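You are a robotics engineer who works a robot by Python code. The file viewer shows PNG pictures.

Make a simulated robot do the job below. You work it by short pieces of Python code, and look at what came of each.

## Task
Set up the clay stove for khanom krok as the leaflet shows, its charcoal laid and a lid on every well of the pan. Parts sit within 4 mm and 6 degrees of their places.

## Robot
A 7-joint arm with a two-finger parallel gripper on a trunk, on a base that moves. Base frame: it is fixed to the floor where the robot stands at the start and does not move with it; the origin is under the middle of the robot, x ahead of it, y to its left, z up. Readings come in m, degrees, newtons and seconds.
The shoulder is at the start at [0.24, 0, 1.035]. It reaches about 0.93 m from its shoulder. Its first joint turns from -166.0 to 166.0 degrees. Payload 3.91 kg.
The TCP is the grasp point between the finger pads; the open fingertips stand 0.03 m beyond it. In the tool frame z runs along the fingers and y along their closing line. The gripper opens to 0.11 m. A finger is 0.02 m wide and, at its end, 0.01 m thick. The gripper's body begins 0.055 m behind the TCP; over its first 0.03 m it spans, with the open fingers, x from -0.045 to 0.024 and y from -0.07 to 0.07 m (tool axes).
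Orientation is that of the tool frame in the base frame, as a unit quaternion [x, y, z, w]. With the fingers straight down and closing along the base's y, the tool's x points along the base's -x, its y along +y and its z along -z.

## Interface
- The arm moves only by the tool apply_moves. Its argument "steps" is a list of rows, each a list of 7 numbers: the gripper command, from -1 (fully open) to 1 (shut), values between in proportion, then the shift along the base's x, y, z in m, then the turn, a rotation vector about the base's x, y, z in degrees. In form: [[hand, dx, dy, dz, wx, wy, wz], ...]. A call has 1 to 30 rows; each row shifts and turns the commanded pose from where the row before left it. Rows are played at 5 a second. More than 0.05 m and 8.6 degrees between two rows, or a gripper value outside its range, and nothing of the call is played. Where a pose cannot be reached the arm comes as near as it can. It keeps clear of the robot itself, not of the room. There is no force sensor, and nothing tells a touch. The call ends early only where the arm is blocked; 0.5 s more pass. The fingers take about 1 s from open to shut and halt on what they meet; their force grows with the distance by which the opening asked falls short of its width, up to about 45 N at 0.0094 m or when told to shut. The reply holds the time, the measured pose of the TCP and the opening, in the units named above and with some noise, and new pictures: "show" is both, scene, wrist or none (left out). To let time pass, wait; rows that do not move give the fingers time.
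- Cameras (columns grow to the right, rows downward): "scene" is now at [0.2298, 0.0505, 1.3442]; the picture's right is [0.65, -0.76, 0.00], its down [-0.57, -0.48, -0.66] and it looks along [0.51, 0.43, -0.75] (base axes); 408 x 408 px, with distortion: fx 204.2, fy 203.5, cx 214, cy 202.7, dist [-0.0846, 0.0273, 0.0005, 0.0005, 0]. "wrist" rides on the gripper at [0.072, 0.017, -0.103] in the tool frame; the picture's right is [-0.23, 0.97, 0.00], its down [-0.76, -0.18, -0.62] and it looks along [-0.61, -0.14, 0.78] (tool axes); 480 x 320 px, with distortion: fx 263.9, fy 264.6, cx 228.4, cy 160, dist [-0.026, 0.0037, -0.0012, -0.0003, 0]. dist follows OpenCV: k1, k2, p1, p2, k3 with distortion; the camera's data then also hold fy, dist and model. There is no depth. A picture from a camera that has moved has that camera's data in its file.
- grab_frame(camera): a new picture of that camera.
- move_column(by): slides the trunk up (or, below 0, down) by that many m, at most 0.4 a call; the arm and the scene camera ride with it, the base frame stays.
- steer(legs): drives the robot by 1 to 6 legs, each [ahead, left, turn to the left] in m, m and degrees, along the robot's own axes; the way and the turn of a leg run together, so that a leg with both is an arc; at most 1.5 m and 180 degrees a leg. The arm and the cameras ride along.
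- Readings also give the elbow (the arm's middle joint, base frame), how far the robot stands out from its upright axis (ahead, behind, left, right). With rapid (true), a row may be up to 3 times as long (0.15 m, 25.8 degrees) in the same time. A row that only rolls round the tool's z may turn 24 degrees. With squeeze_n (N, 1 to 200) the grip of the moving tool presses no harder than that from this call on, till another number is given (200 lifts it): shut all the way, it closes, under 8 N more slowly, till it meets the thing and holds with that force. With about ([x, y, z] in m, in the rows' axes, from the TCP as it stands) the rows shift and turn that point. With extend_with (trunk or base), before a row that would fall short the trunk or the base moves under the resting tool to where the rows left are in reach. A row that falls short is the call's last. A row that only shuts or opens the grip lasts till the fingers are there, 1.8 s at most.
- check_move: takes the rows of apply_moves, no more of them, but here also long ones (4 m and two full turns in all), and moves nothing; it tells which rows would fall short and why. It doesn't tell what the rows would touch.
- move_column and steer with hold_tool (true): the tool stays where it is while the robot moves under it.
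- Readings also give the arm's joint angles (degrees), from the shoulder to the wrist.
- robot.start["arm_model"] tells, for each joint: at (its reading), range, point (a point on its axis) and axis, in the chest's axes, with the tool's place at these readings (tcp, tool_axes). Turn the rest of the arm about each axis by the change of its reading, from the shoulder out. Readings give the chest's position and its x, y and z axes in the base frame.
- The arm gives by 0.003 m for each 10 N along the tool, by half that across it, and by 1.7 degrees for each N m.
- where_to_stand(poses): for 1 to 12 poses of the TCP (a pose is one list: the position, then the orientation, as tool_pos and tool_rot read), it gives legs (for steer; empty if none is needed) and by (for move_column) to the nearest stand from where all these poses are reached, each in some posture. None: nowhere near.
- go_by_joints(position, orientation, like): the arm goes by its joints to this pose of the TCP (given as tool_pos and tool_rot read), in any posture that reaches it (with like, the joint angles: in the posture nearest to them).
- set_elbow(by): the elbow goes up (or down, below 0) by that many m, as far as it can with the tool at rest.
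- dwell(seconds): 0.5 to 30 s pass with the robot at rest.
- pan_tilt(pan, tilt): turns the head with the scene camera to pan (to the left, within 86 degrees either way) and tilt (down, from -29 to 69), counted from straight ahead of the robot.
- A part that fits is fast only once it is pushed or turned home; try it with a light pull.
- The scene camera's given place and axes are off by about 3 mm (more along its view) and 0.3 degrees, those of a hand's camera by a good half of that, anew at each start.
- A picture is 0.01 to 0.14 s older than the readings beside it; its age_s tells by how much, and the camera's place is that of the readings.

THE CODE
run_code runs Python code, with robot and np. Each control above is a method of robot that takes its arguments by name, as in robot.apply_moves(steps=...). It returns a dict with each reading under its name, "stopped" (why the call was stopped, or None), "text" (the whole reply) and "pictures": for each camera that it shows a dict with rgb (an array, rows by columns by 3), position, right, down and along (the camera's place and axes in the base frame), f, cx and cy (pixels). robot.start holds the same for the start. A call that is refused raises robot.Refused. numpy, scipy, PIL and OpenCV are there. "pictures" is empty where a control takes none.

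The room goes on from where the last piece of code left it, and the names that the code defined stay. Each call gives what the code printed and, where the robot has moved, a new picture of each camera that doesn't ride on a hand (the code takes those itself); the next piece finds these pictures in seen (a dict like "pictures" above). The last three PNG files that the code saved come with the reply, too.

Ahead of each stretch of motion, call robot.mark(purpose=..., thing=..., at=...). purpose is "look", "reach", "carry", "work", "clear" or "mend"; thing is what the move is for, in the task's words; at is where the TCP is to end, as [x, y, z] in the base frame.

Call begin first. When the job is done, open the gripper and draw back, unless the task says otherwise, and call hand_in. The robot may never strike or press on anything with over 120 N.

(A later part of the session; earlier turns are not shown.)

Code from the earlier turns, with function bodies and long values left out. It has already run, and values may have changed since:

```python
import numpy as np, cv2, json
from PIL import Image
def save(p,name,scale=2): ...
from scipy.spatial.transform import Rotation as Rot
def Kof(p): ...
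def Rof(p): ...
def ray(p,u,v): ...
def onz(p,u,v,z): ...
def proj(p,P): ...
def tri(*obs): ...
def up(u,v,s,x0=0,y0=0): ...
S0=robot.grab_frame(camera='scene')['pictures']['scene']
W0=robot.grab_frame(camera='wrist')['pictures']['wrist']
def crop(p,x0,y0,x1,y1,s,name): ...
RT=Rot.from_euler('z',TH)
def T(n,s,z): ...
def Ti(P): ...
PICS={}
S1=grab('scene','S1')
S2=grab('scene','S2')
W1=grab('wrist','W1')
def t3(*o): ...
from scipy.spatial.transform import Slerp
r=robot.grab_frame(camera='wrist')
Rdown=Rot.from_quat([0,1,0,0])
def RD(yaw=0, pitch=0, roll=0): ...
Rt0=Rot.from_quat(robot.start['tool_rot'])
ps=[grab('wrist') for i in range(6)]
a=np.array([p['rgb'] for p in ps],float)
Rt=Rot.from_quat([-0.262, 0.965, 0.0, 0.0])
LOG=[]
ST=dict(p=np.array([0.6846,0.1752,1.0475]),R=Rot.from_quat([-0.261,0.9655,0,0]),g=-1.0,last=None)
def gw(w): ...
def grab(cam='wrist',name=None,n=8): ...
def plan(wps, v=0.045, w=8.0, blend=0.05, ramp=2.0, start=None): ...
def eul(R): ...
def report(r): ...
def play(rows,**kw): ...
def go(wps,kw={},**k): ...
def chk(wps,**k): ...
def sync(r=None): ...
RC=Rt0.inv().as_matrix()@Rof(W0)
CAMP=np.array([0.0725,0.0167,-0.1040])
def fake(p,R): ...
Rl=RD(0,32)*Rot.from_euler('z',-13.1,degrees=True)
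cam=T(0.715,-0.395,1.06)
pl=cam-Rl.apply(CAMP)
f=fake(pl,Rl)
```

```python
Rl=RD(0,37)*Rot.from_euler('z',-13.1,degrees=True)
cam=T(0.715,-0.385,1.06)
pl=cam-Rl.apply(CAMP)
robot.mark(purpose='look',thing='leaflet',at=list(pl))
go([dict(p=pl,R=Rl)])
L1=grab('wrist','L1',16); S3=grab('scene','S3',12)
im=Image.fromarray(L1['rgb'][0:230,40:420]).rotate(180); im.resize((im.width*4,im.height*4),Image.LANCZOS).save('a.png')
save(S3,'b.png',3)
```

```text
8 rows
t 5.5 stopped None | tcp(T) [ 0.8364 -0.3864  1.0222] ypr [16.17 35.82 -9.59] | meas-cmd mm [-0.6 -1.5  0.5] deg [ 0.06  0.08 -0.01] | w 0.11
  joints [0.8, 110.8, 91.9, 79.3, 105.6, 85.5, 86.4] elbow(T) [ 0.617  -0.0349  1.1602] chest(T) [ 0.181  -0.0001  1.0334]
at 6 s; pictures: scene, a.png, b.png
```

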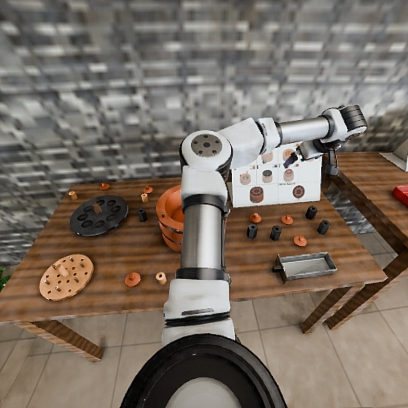

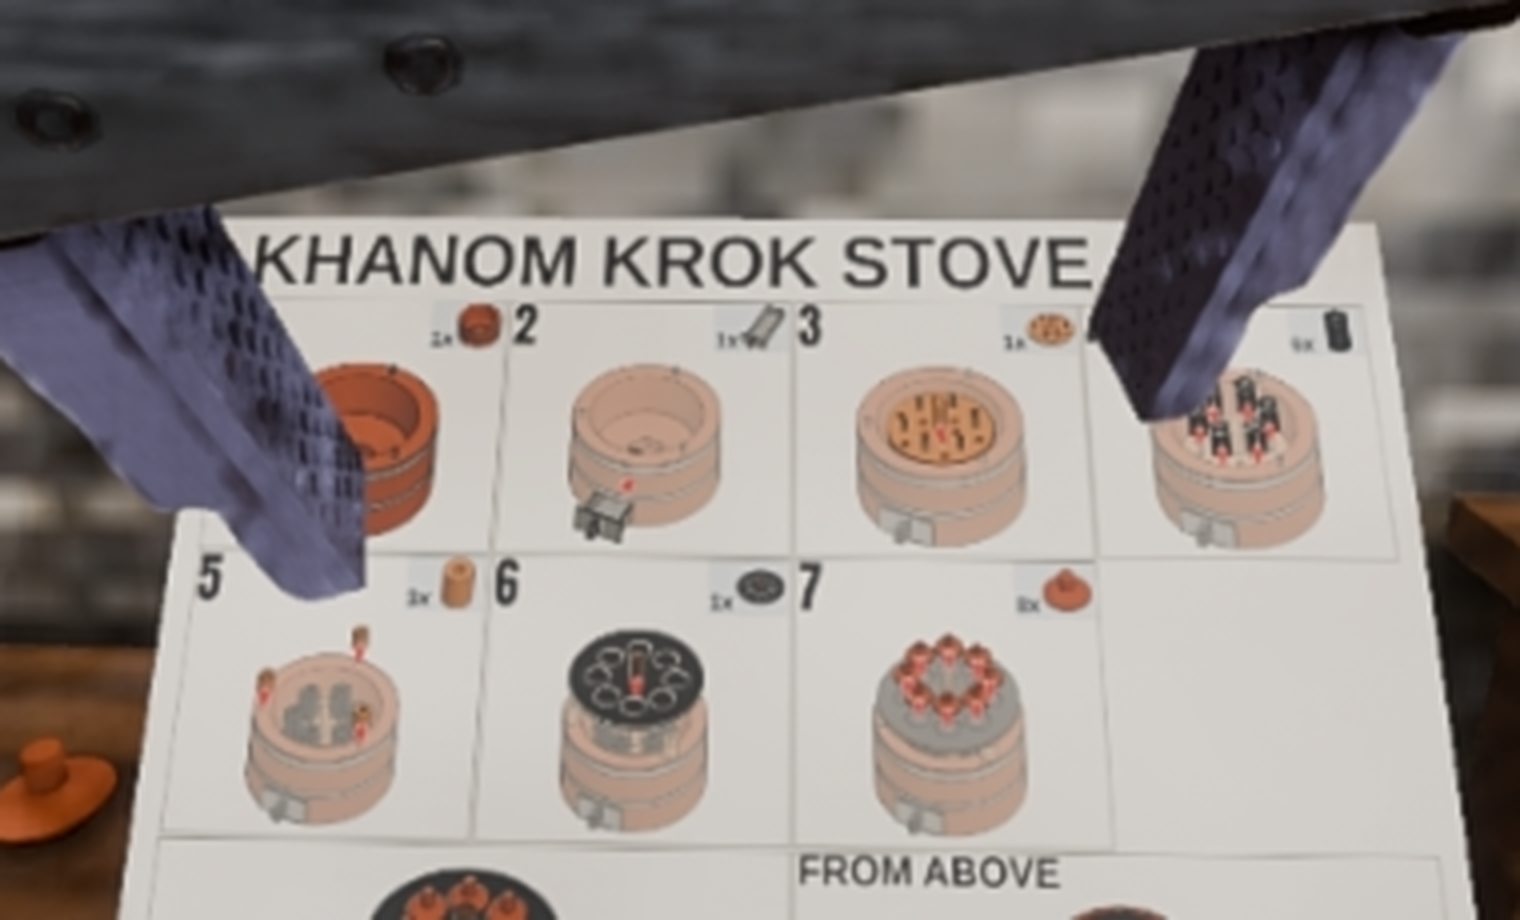

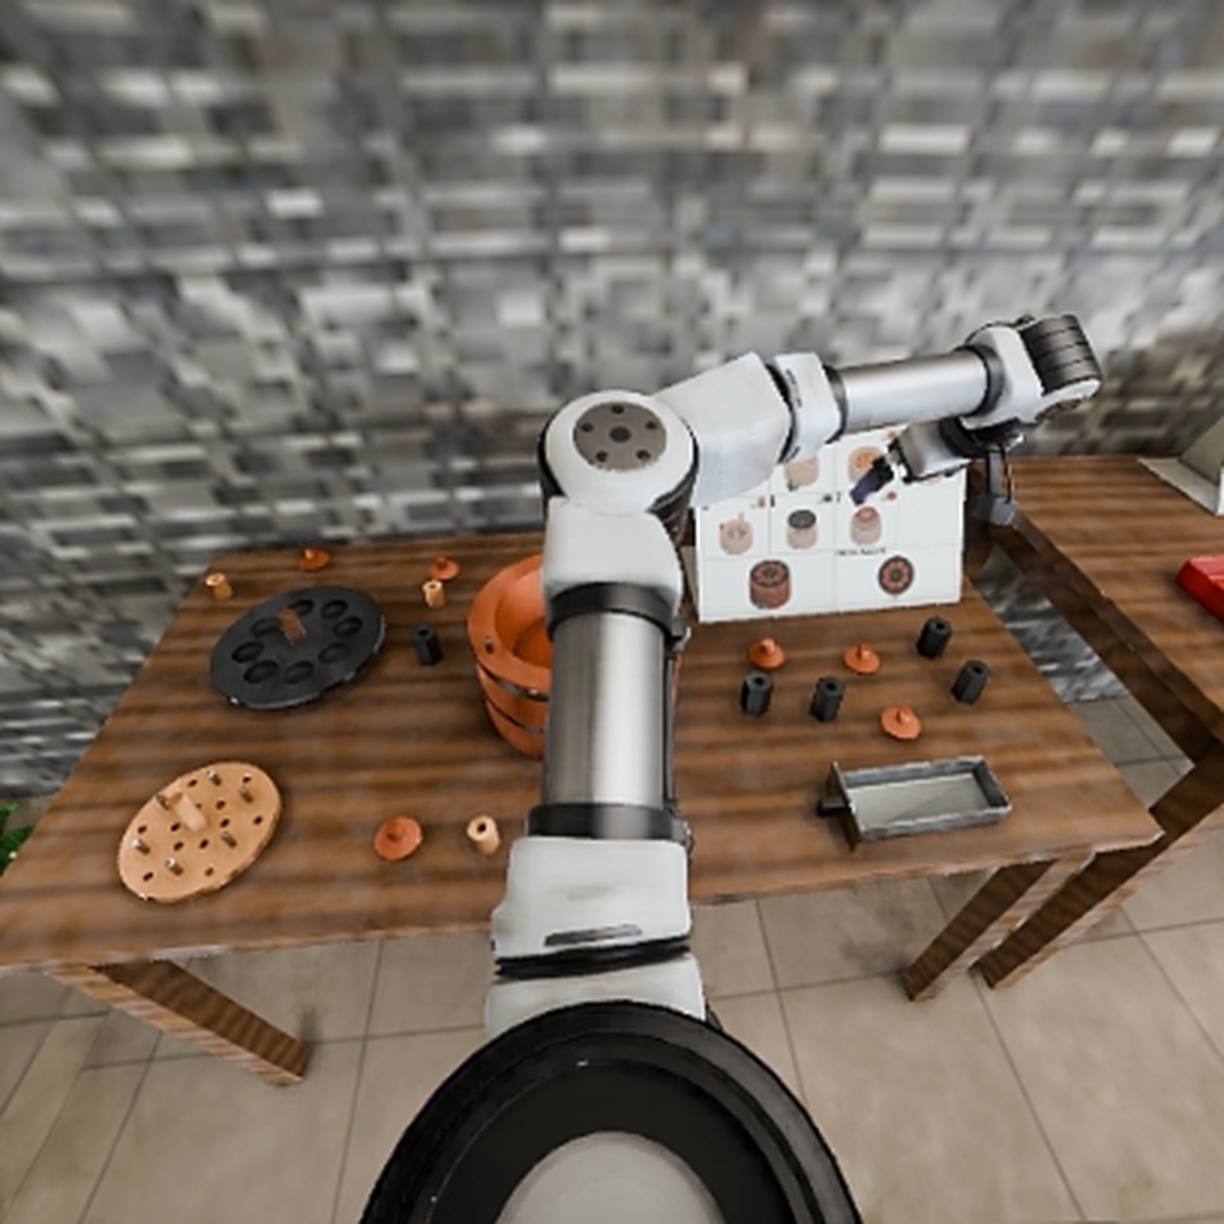

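```python
im=Image.fromarray(L1['rgb']).rotate(180); im.resize((im.width*3,im.height*3),Image.LANCZOS).save('a.png')
def rect(p,o,ex,ey,W,H,mm):
    xs,ys=np.meshgrid(np.arange(W),np.arange(H))
    P=o+xs[...,None]*ex*mm+ys[...,None]*ey*mm
    uv=proj(p,P.reshape(-1,3)).reshape(H,W,2).astype(np.float32)
    return cv2.remap(p['rgb'],uv[...,0],uv[...,1],cv2.INTER_CUBIC)
im=Image.fromarray(L1['rgb'][90:160,80:310]).rotate(180); im.resize((im.width*7,im.height*7),Image.BICUBIC).save('b.png')
im=Image.fromarray(L1['rgb'][15:95,130:380]).rotate(180); im.resize((im.width*6,im.height*6),Image.BICUBIC).save('c.png')
```

```text
at 6 s; pictures: a.png, b.png, c.png
```

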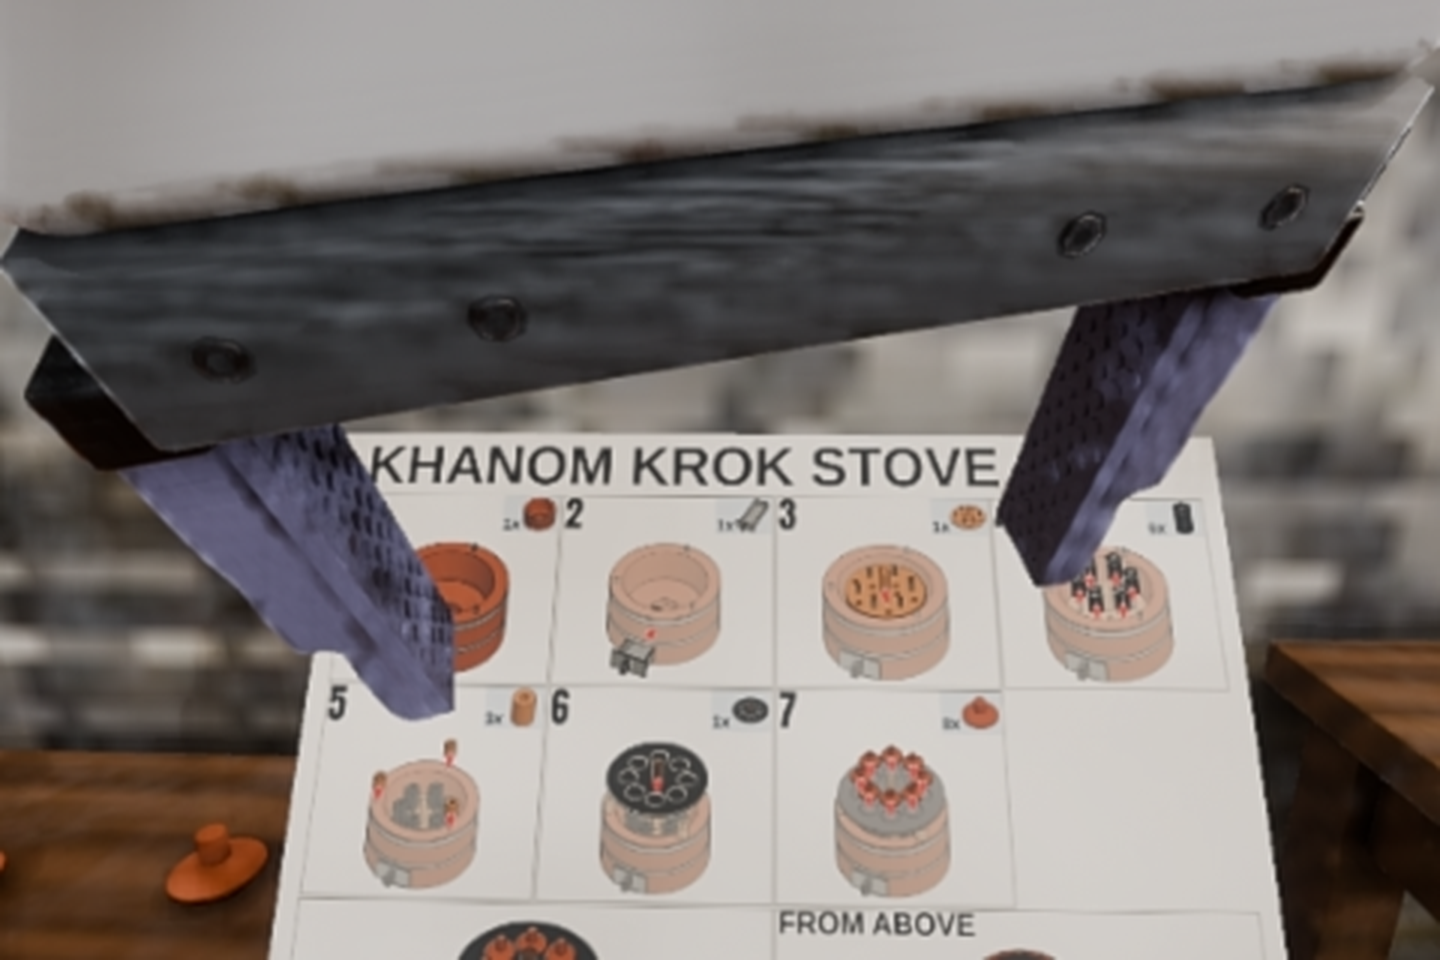

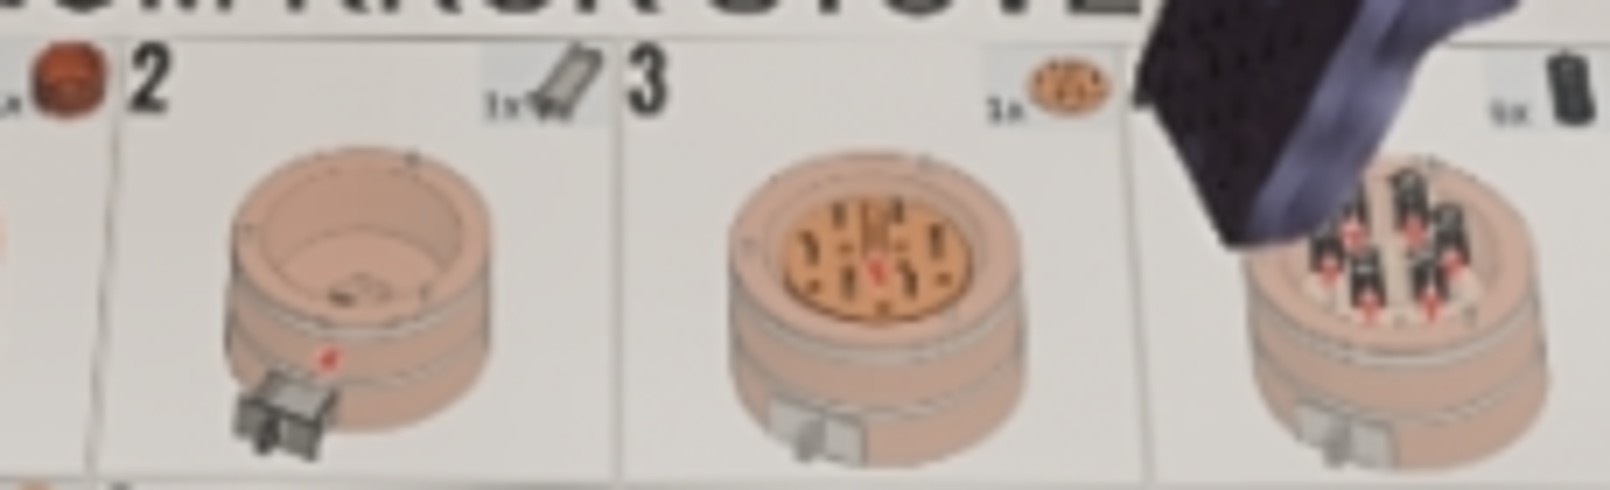

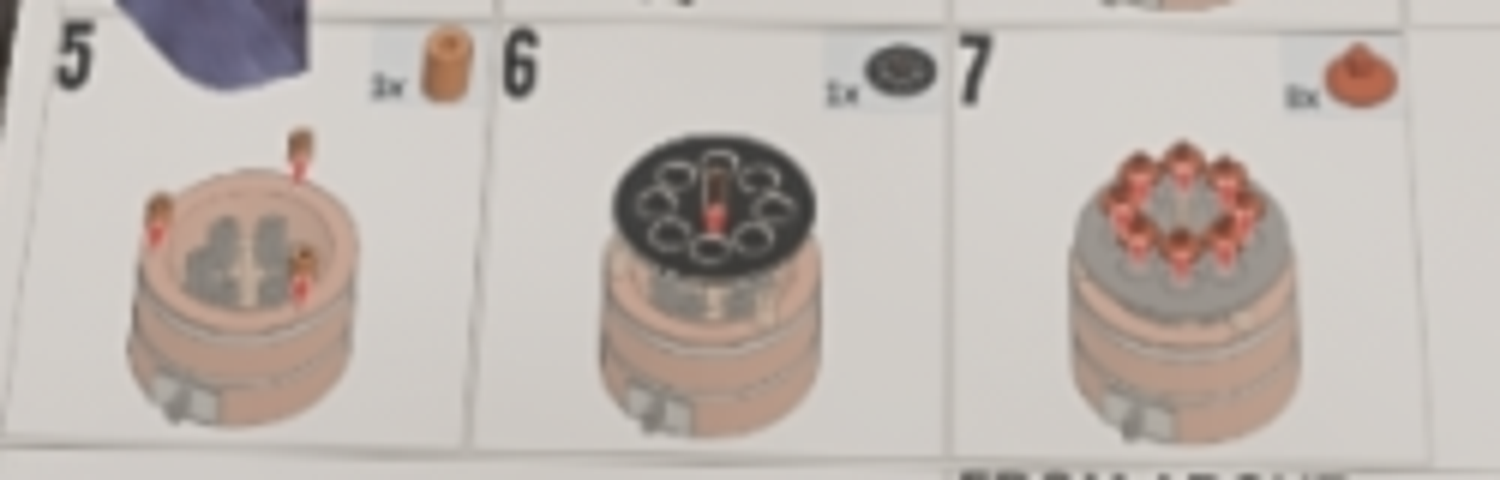

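```python
print('pinL',t3((S0,*up(590,503,3)),(S2,*up(489,641,3))))
print('pinB',t3((S0,*up(689,438,3)),(S2,*up(573,548,3)),(S1,*up(1070,561,3))))
print('pinR',t3((S0,*up(751,524,3)),(S2,*up(664,628,3)),(S1,*up(1121,703,3)),(W1,*up(966,355,3))))
print('ch front',t3((S2,*up(614,803,3)),(S1,*up(939,823,3))))
print('lids behind',Ti(onz(L1,*up(1440-217,960-870,3),0.73)),Ti(onz(L1,*up(1440+45,960-862,3),0.73)))
crop(S2,150,175,240,290,12,'a.png')
crop(S3,262,240,348,292,14,'b.png')
crop(S1,290,175,400,290,10,'c.png')
```

```text
pinL (array([0.7862, 0.0942, 0.8795]), [0.0007, 0.0007])
pinB (array([ 0.9561, -0.0046,  0.8746]), [0.0014, 0.002, 0.0025])
pinR (array([ 0.7877, -0.0991,  0.8741]), [0.0005, 0.002, 0.0017, 0.0004])
ch front (array([ 0.6668, -0.0276,  0.7158]), [0.0008, 0.0008])
lids behind [ 1.0966 -0.0751  0.73  ] [1.1007 0.0858 0.73  ]
at 6 s; pictures: a.png, b.png, c.png
```

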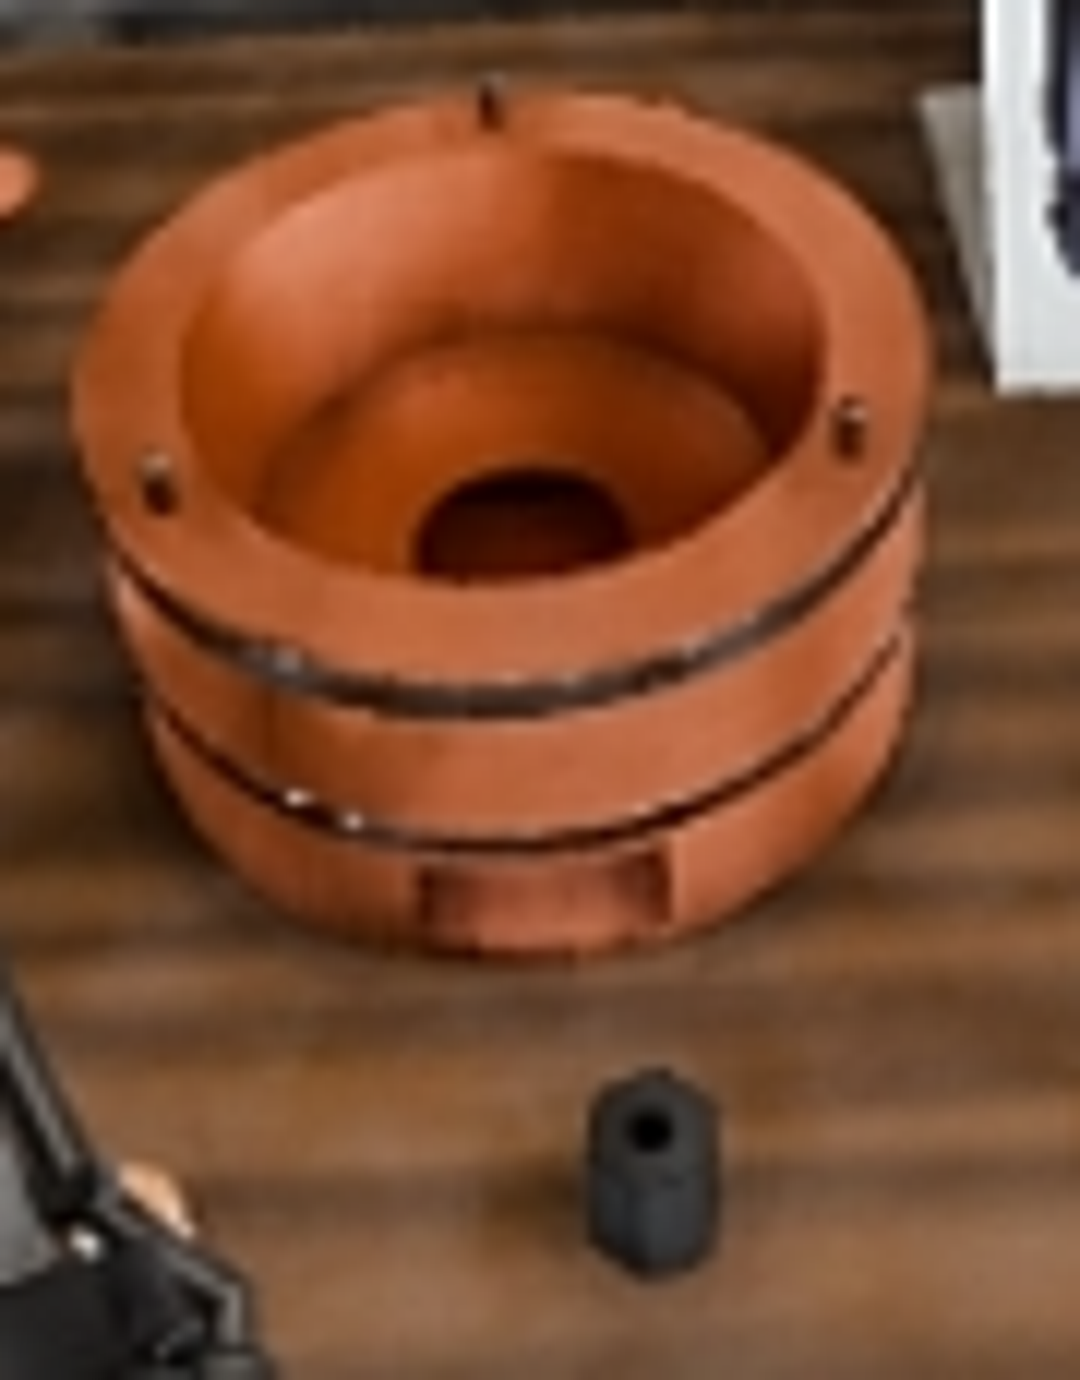

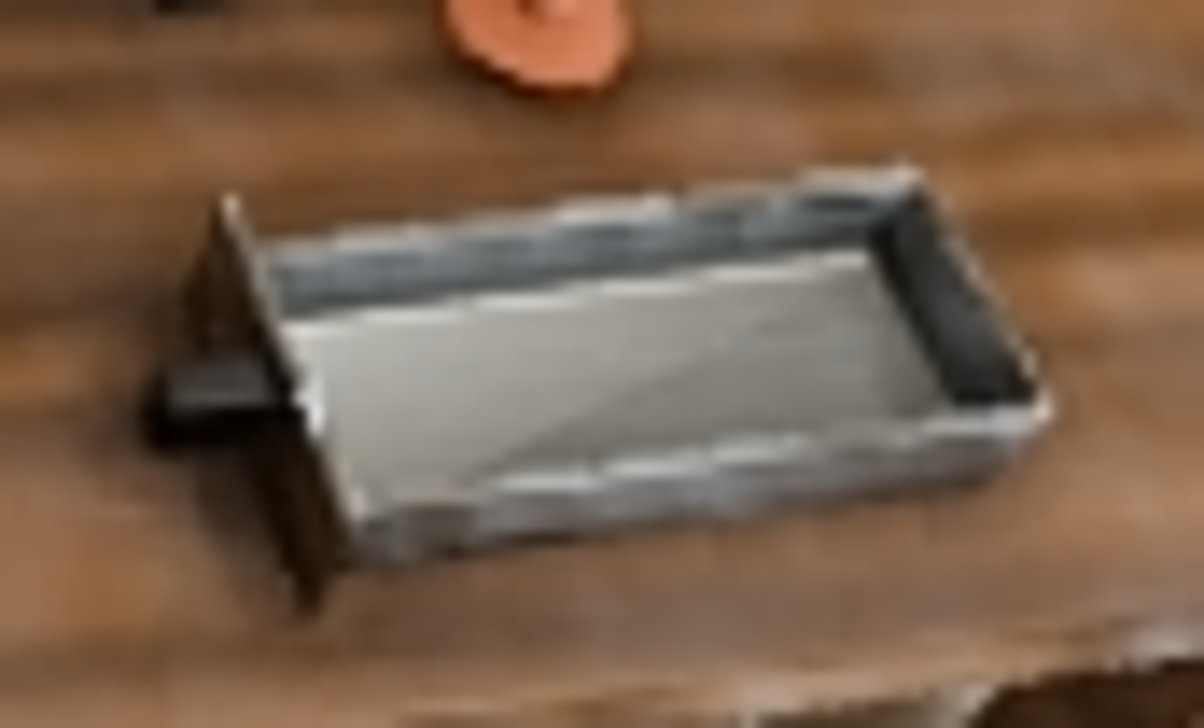

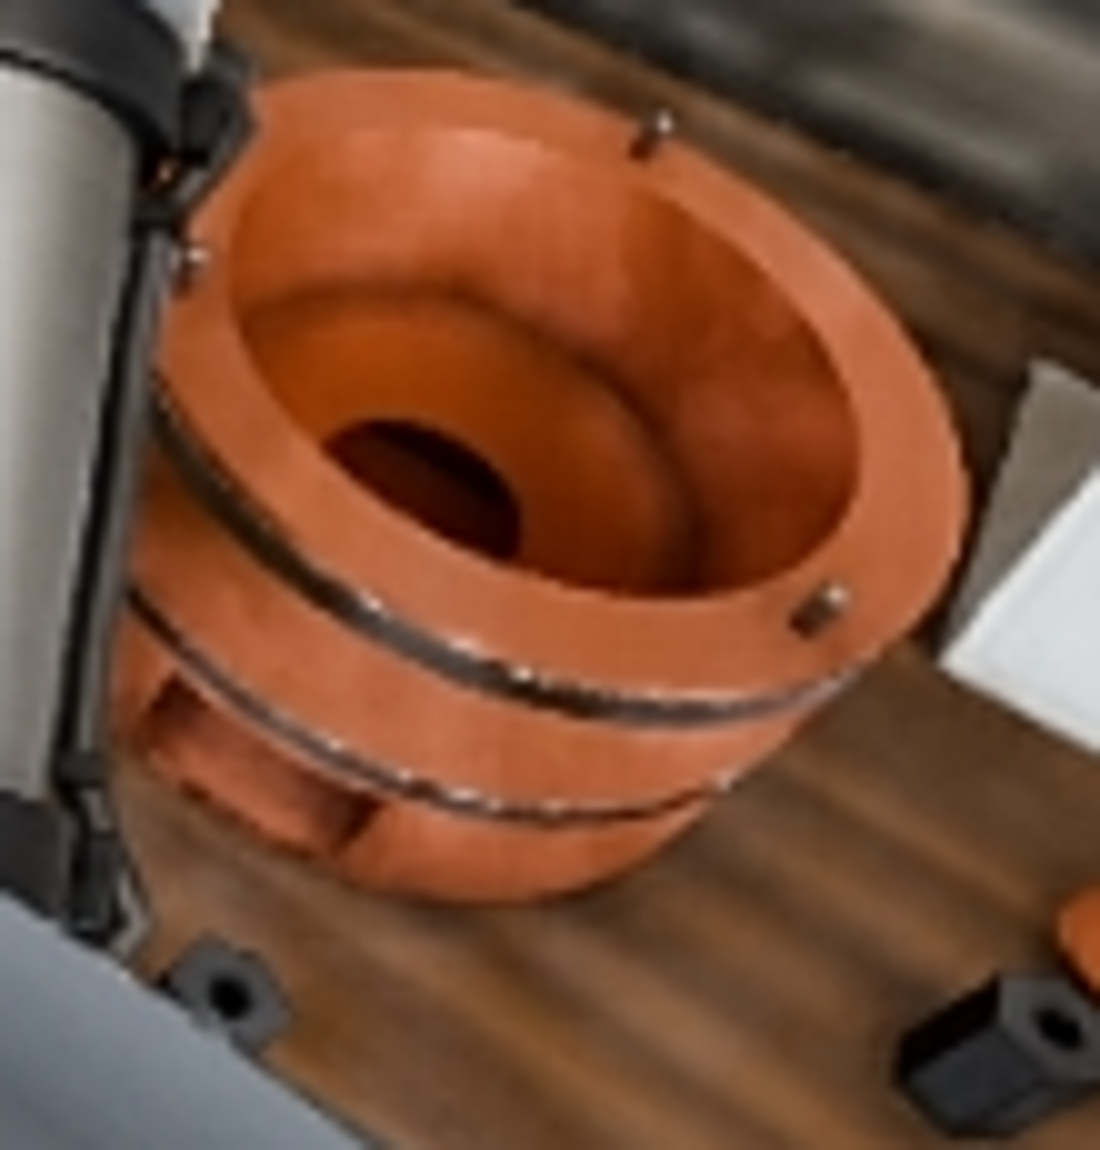

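```python
AM=robot.start['arm_model']
q0=np.array(AM['at']);JP=np.array(AM['point']);JA=np.array(AM['axis']);JR=np.array(AM['range'])
def fk(q):
    R=np.eye(3);t=np.zeros(3);pts=[];axs=[]
    for i in range(7):
        pts.append(R@JP[i]+t);axs.append(R@JA[i])
        Ri=Rot.from_rotvec(JA[i]/np.linalg.norm(JA[i])*np.radians(q[i]-q0[i])).as_matrix()
        t=t+R@(JP[i]-Ri@JP[i]);R=R@Ri
    return R@np.array(AM['tcp'])+t,R@np.array(AM['tool_axes']).T,np.array(pts),np.array(axs)
l=ST['last'];CA=np.array(l['chest axes']).T
p_,R_,pts,_=fk(l['joint angles']); print(CA@p_+l['chest position'],l['tool_pos'],CA@pts[3]+l['chest position'],l['elbow'])
print('front ch',Ti(onz(S2,*up(651,1128,12,150,175),0.77)),Ti(onz(S1,*up(228,998,10,290,175),0.77)))
pB=T(0.60,-0.04,0.90);RB=RD(0,5)
for f_ in [0.15,0.25,0.35,0.5,0.7,1]:
    R=Slerp([0,1],Rot.concatenate([ST['R'],RB]))(f_);p=ST['p']+f_*(pB-ST['p'])
    print(f_,Ti(p),proj(fake(p,R),[T(0.967,-0.49,0.767),T(0.967,-0.29,0.767),T(0.635,-0.027,0.77),T(0.715,0,0.745),T(0.6,-0.27,0.745),T(0.6,-0.46,0.745)]).round().tolist())
```

```text
[0.9176 0.0843 1.0217] [0.9175, 0.0836, 1.0222] [0.5537 0.2761 1.1602] [0.5518, 0.2783, 1.1602]
front ch [ 0.6319 -0.0238  0.77  ] [ 0.6302 -0.0208  0.77  ]
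0.15 [ 0.8015 -0.3331  1.0035] [[118.0, 36.0], [262.0, 31.0], [89276.0, -86224.0], [1124.0, -629.0], [137075.0, -811250.0], [-145371.0, -337063.0]]
0.25 [ 0.7778 -0.2986  0.9913] [[107.0, 70.0], [239.0, 63.0], [3937.0, -3794.0], [738.0, -315.0], [461.0, -4654.0], [-2075.0, -3754.0]]
0.35 [ 0.7541 -0.2641  0.9791] [[97.0, 102.0], [220.0, 93.0], [991.0, -733.0], [591.0, -195.0], [155.0, -760.0], [-426.0, -689.0]]
0.5 [ 0.7185 -0.2124  0.9609] [[85.0, 144.0], [196.0, 134.0], [542.0, -262.0], [470.0, -90.0], [91.0, -289.0], [-205.0, -223.0]]
0.7 [ 0.6711 -0.1434  0.9365] [[72.0, 198.0], [172.0, 187.0], [373.0, -82.0], [371.0, 10.0], [47.0, -81.0], [-148.0, -30.0]]
1 [ 0.6  -0.04  0.9 ] [[54.0, 277.0], [144.0, 266.0], [248.0, 80.0], [281.0, 127.0], [12.0, 91.0], [-122.0, 126.0]]
at 6 s; pictures: none, as the robot has not moved
```

```python
robot.mark(purpose='reach',thing='charcoal in front of the stove mouth',at=list(T(0.631,-0.022,0.77)))
f_=0.25
RA=Slerp([0,1],Rot.concatenate([ST['R'],RB]))(f_);pA=ST['p']+f_*(pB-ST['p'])
go([dict(p=pA,R=RA)])
L2=grab('wrist','L2',16)
go([dict(p=T(0.61,-0.035,0.885),R=RD(0,4))])
B1=grab('wrist','B1',16); S4=grab('scene','S4',12)
im=Image.fromarray(L2['rgb'][0:200,40:340]).rotate(180); im.resize((im.width*5,im.height*5),Image.BICUBIC).save('a.png')
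save(B1,'b.png',3)
```

```text
5 rows
t 7.0 stopped None | tcp(T) [ 0.7752 -0.2981  0.9919] ypr [11.18 28.42 -6.22] | meas-cmd mm [-2.6  0.5  0.6] deg [-0.1  -0.01 -0.1 ] | w 0.11
  joints [-16.0, 109.7, 85.8, 101.0, 98.8, 87.2, 84.1] elbow(T) [0.6151 0.0602 1.1581] chest(T) [ 0.1809 -0.0002  1.0338]
10 rows
t 9.4 stopped None | tcp(T) [ 0.612  -0.0366  0.8845] ypr [-0.21  3.7   0.08] | meas-cmd mm [ 2.  -1.6 -0.5] deg [ 0.08  0.3  -0.2 ] | w 0.11
  joints [-63.1, 97.5, 82.5, 138.1, 83.1, 88.4, 105.0] elbow(T) [0.4738 0.3039 1.0864] chest(T) [ 0.1813 -0.0012  1.0344]
at 9 s; pictures: scene, a.png, b.png
```

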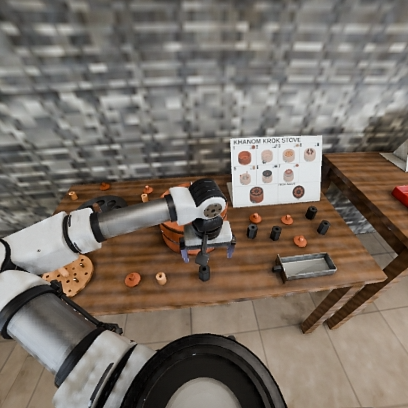

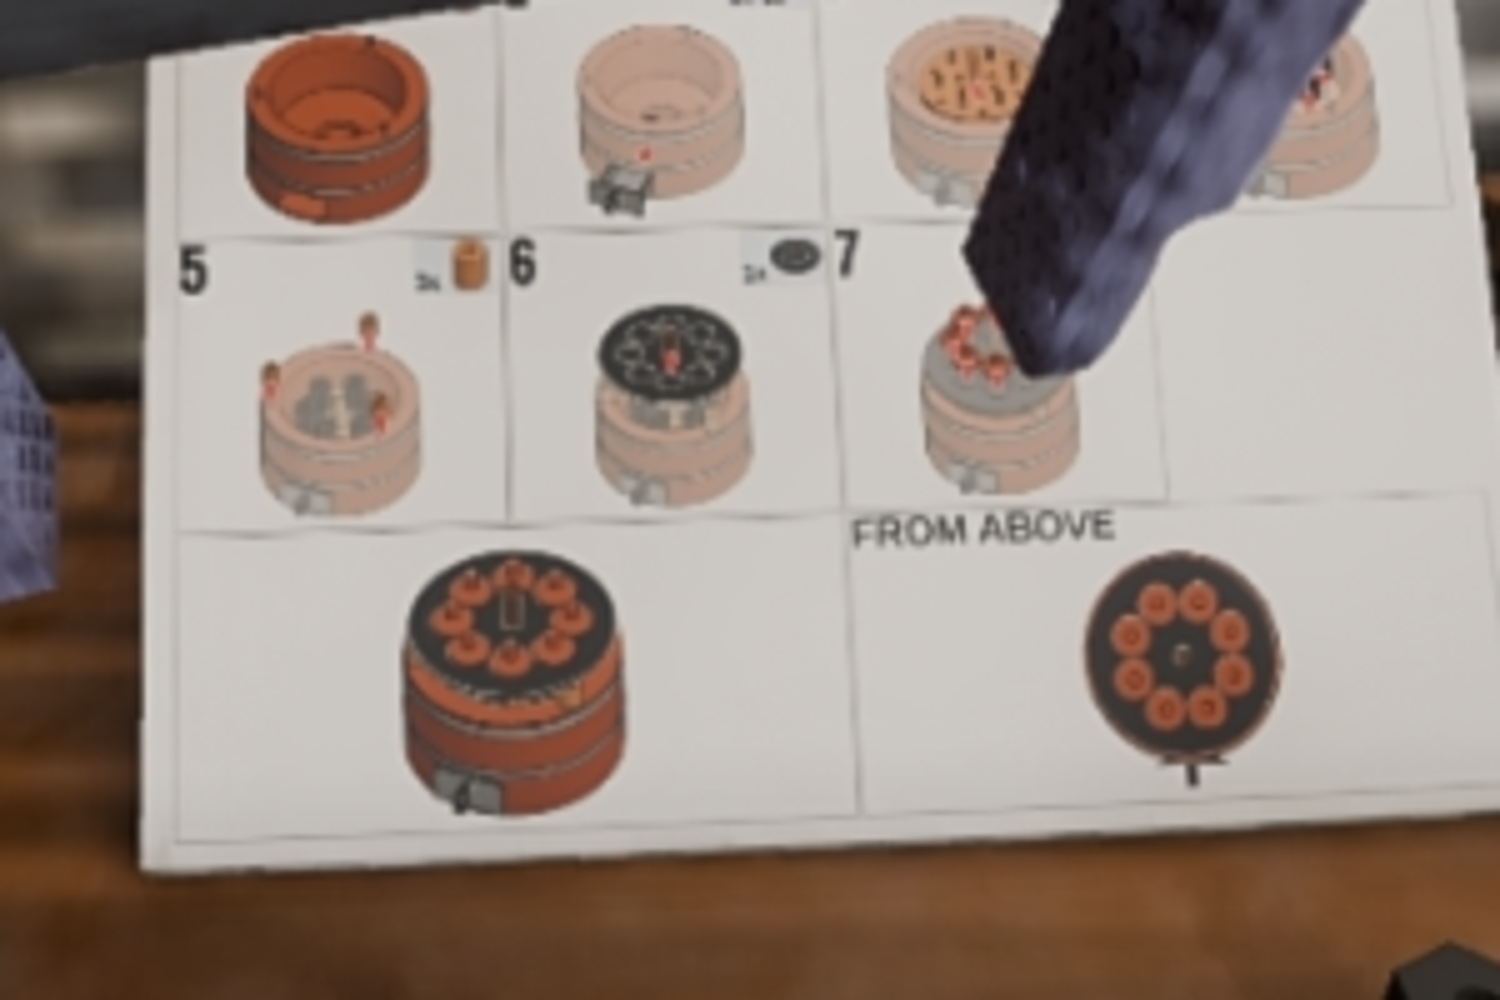

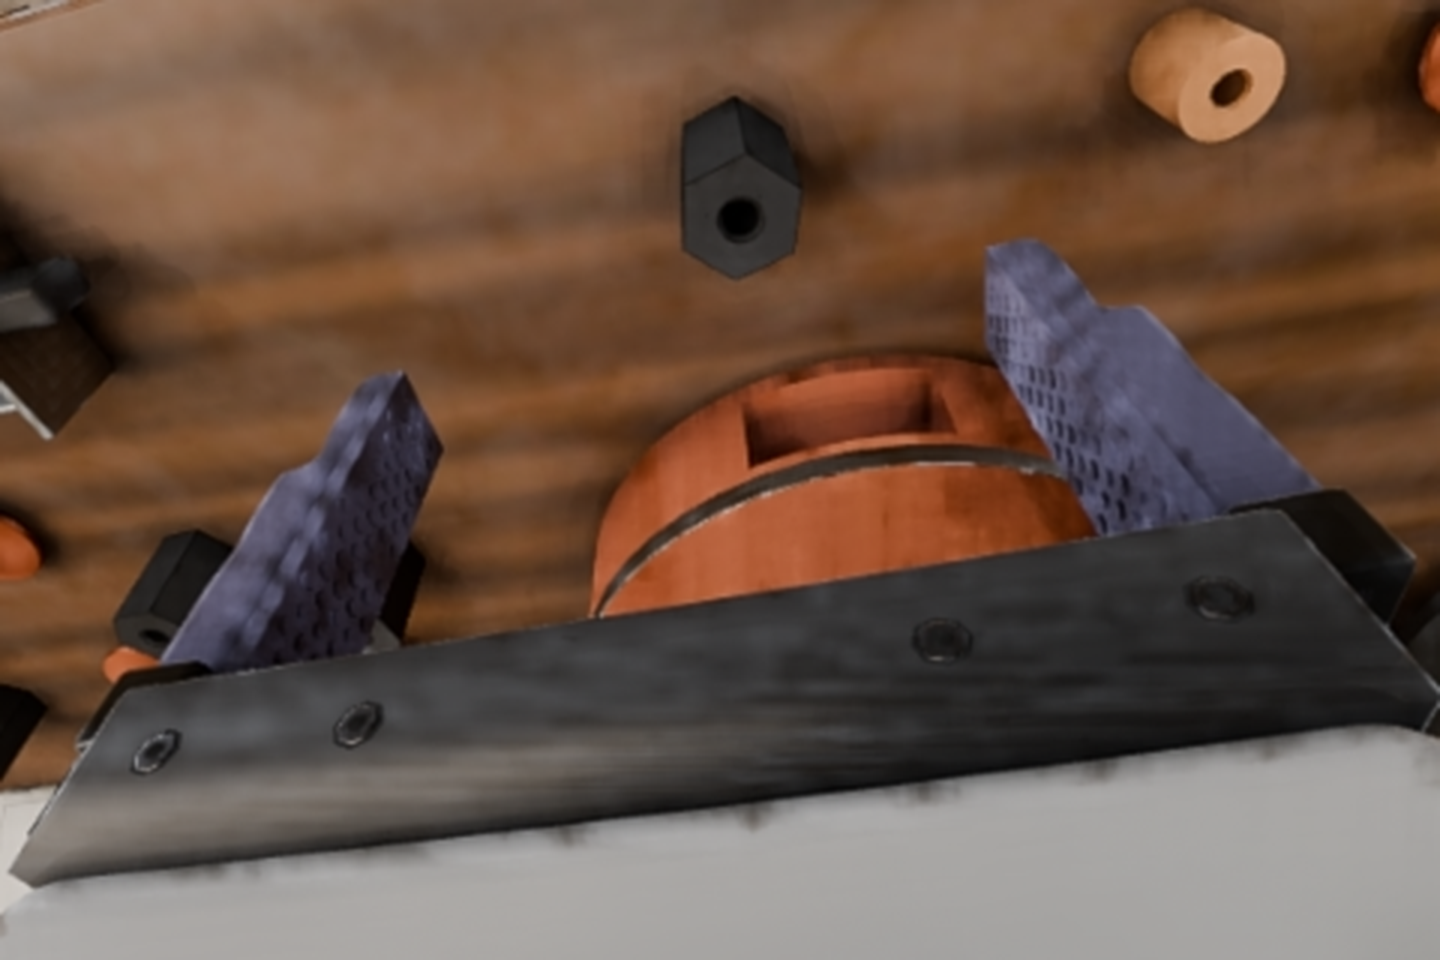

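```python
def toolof(p):
    R=Rot.from_matrix(Rof(p)@RC.T); return p['position']-R.apply(CAMP),R
for n in ['L1','L2','B1']:
    p=PICS[n];l=p['read'];R=Rot.from_quat(l['tool_rot']);Rc=Rot.from_matrix(Rof(p)@RC.T)
    CA=np.array(l['chest axes']).T;p_,R_,pts,_=fk(l['joint angles'])
    print(n,Rc.inv().apply(p['position']-l['tool_pos']),np.degrees((R.inv()*Rc).as_rotvec()),'cam-cmd',Ti(toolof(p)[0]-p['cmd'][0])*1000,np.degrees(Ti((Rc*p['cmd'][1].inv()).as_rotvec())),'fk-cmd',Ti(CA@p_+l['chest position']-p['cmd'][0])*1000, p['age_s'])
def enh(p,x0,y0,x1,y1,s,name,gamma=0.6,pts=None):
    a=(p['rgb'][y0:y1,x0:x1]/255.)**gamma*255
    a=cv2.resize(a.astype(np.float32),None,fx=s,fy=s,interpolation=cv2.INTER_CUBIC).clip(0,255).astype(np.uint8)
    if pts is not None:
        for u,v in pts: cv2.circle(a,(int(((u-x0+.5)*s-.5)*16),int(((v-y0+.5)*s-.5)*16)),20,(0,255,0),-1,cv2.LINE_AA,4)
    if name: Image.fromarray(a).save(name)
    return a
enh(B1,210,20,290,100,12,'a.png'); enh(B1,230,105,340,170,12,'b.png',0.9)
```

```text
L1 [ 0.0718  0.0171 -0.1036] [ 0.0787 -0.0259  0.1776] cam-cmd [ 0.0738 -0.9579  0.5191] [ 0.1149  0.038  -0.1986] fk-cmd [-0.2163 -0.9349 -0.0382] 0.026
L2 [ 0.0708  0.017  -0.1043] [ 0.1231 -0.0334  0.0153] cam-cmd [-1.31    1.1074  1.6008] [-0.1986 -0.0679 -0.1725] fk-cmd [-1.4079  1.0024  0.5143] 0.043
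B1 [ 0.0716  0.0185 -0.1046] [-0.0603 -0.2082 -0.0021] cam-cmd [2.8085 0.2362 0.1395] [ 0.1434  0.0932 -0.1947] fk-cmd [ 1.6233 -1.9533 -0.9826] 0.044
at 9 s; pictures: a.png, b.png
```

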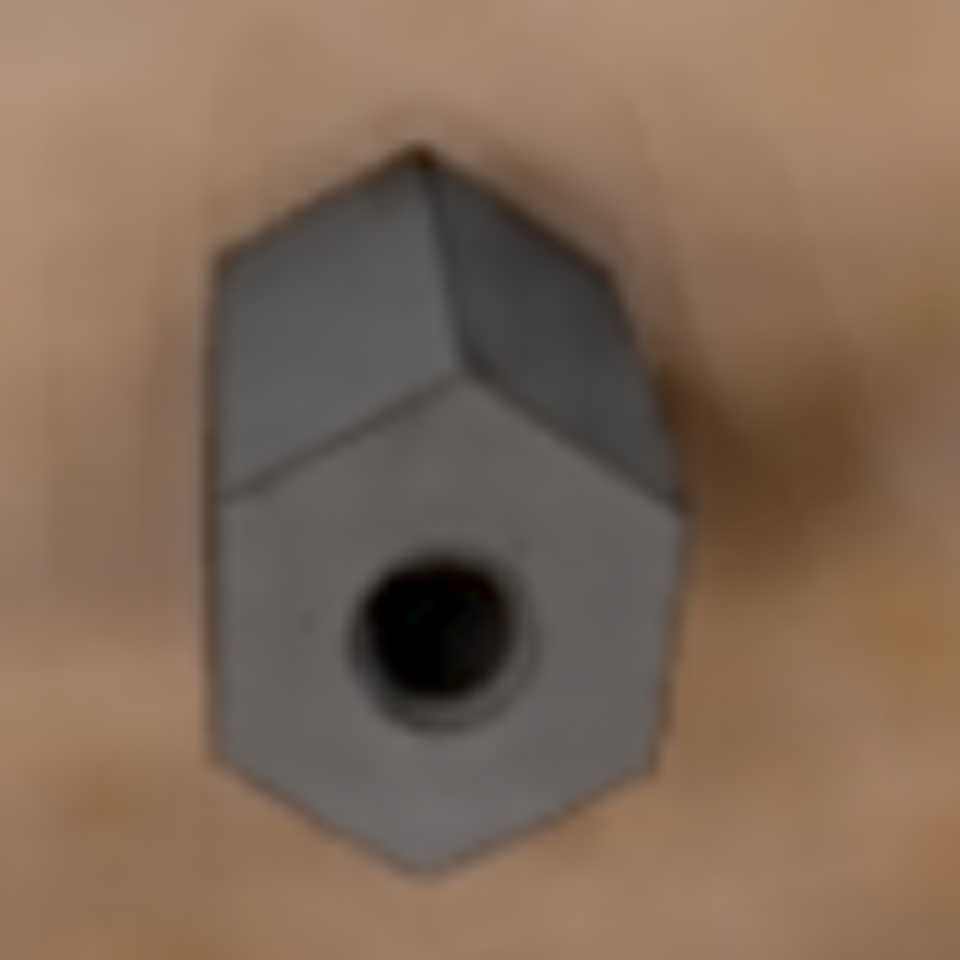

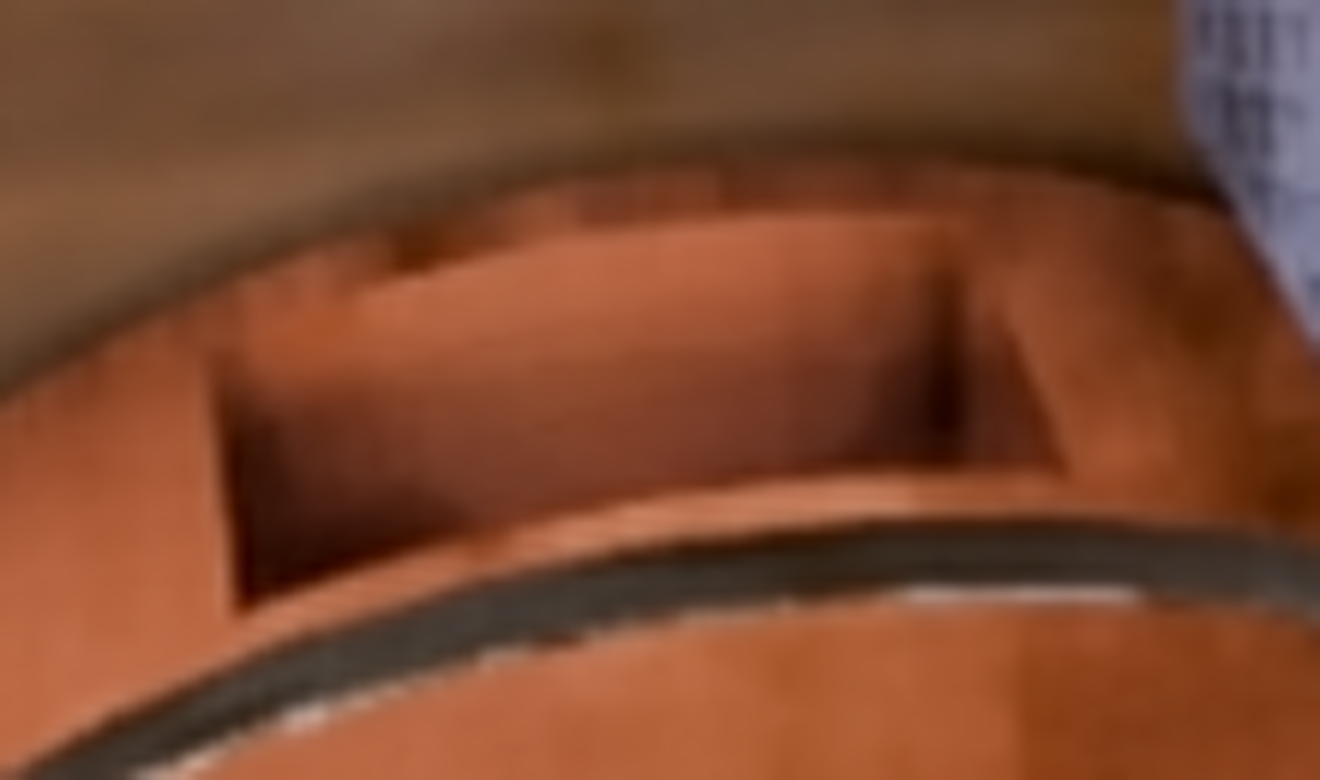

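```python
import time
from scipy.optimize import least_squares
CAMP=np.array([0.0719,0.0172,-0.1043])
def TT(P): return RT.apply(P)
def hexpts(c,z,r,yaw,idx): 
    a=np.radians(yaw+60*np.array(idx)); return TT(np.c_[c[0]+r*np.cos(a),c[1]+r*np.sin(a),np.full(len(a),z)])
top=np.array([up(u,v,12,210,20) for u,v in [(425,884),(659,766),(686,518),(466,374),(215,499),(212,760)]])
bot=np.array([up(u,v,12,210,20) for u,v in [(611,268),(421,143),(217,258)]])
def res(x,zt=None):
    c=x[:2];r=[proj(B1,hexpts(c,x[2],x[4],x[5],range(6)))-top,proj(B1,hexpts(c,x[3],x[4],x[5],[2,3,4]))-bot]
    r.append((proj(S2,T(c[0],c[1],x[2]))-up(651,1128,12,150,175))*0.5)
    r=np.concatenate([a.ravel() for a in r])
    return r if zt is None else np.r_[r,(x[3]-zt)*1e4]
for zt in [None,0.72,0.725]:
    s=least_squares(res,[0.63,-0.022,0.77,0.72,0.017,0],args=(zt,),x_scale=[.001]*5+[1]); print(s.x,s.fun.round(2))
# finger tips in the hand picture
for nm,(u,v) in dict(Ra=(988,247),Rb=(986,343),La=(402,372),Lb=(443,449)).items():
    o,d=ray(W0,*up(u,v,3));o=CAMP;d=Rt0.inv().apply(d)
    y=0.055 if u>700 else -0.055
    print(nm,o+d*(y-o[1])/d[1],o+d*(0.03-o[2])/d[2])
```

```text
[  0.628   -0.0211   0.7768   0.7287   0.0181 -15.1043] [ 0.03 -0.27 -0.23  0.25  0.27 -0.15  0.05 -0.16  0.44  0.4   0.03 -0.11
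 -0.02  0.18 -0.15 -0.16 -0.59  0.04 -0.41  0.04]
[  0.6312  -0.0212   0.7697   0.72     0.0187 -15.1045] [ 0.03 -0.27 -0.23  0.25  0.27 -0.14  0.06 -0.16  0.44  0.41  0.03 -0.11
 -0.02  0.18 -0.15 -0.16 -0.59  0.03 -0.4   0.16  0.  ]
[  0.6294  -0.0211   0.7737   0.725    0.0183 -15.1044] [ 0.03 -0.27 -0.23  0.25  0.27 -0.14  0.06 -0.16  0.44  0.4   0.03 -0.11
 -0.02  0.18 -0.15 -0.16 -0.59  0.04 -0.4   0.09  0.  ]
Ra [0.0098 0.055  0.0239] [0.0068 0.0568 0.03  ]
Rb [-0.0094  0.055   0.025 ] [-0.0126  0.0565  0.03  ]
La [ 0.0069 -0.055   0.0298] [ 0.0068 -0.0551  0.03  ]
Lb [-0.0125 -0.055   0.0301] [-0.0124 -0.055   0.03  ]
at 9 s; pictures: none, as the robot has not moved
```

```python
go([dict(p=T(0.626,-0.022,0.815),R=RD(-15.1),g=gw(0.06))])
B2=grab('wrist','B2',16)
save(B2,'a.png',3)
```

```text
4 rows
t 10.7 stopped None | tcp(T) [ 0.6268 -0.022   0.8141] ypr [-15.07  -0.11   0.01] | meas-cmd mm [ 0.8 -0.  -0.9] deg [0.04 0.11 0.03] | w 0.0601
  joints [-62.8, 92.5, 93.9, 133.8, 90.8, 85.4, 124.4] elbow(T) [0.476  0.3058 1.0494] chest(T) [ 0.1811 -0.0011  1.0344]
at 11 s; pictures: scene, a.png
```

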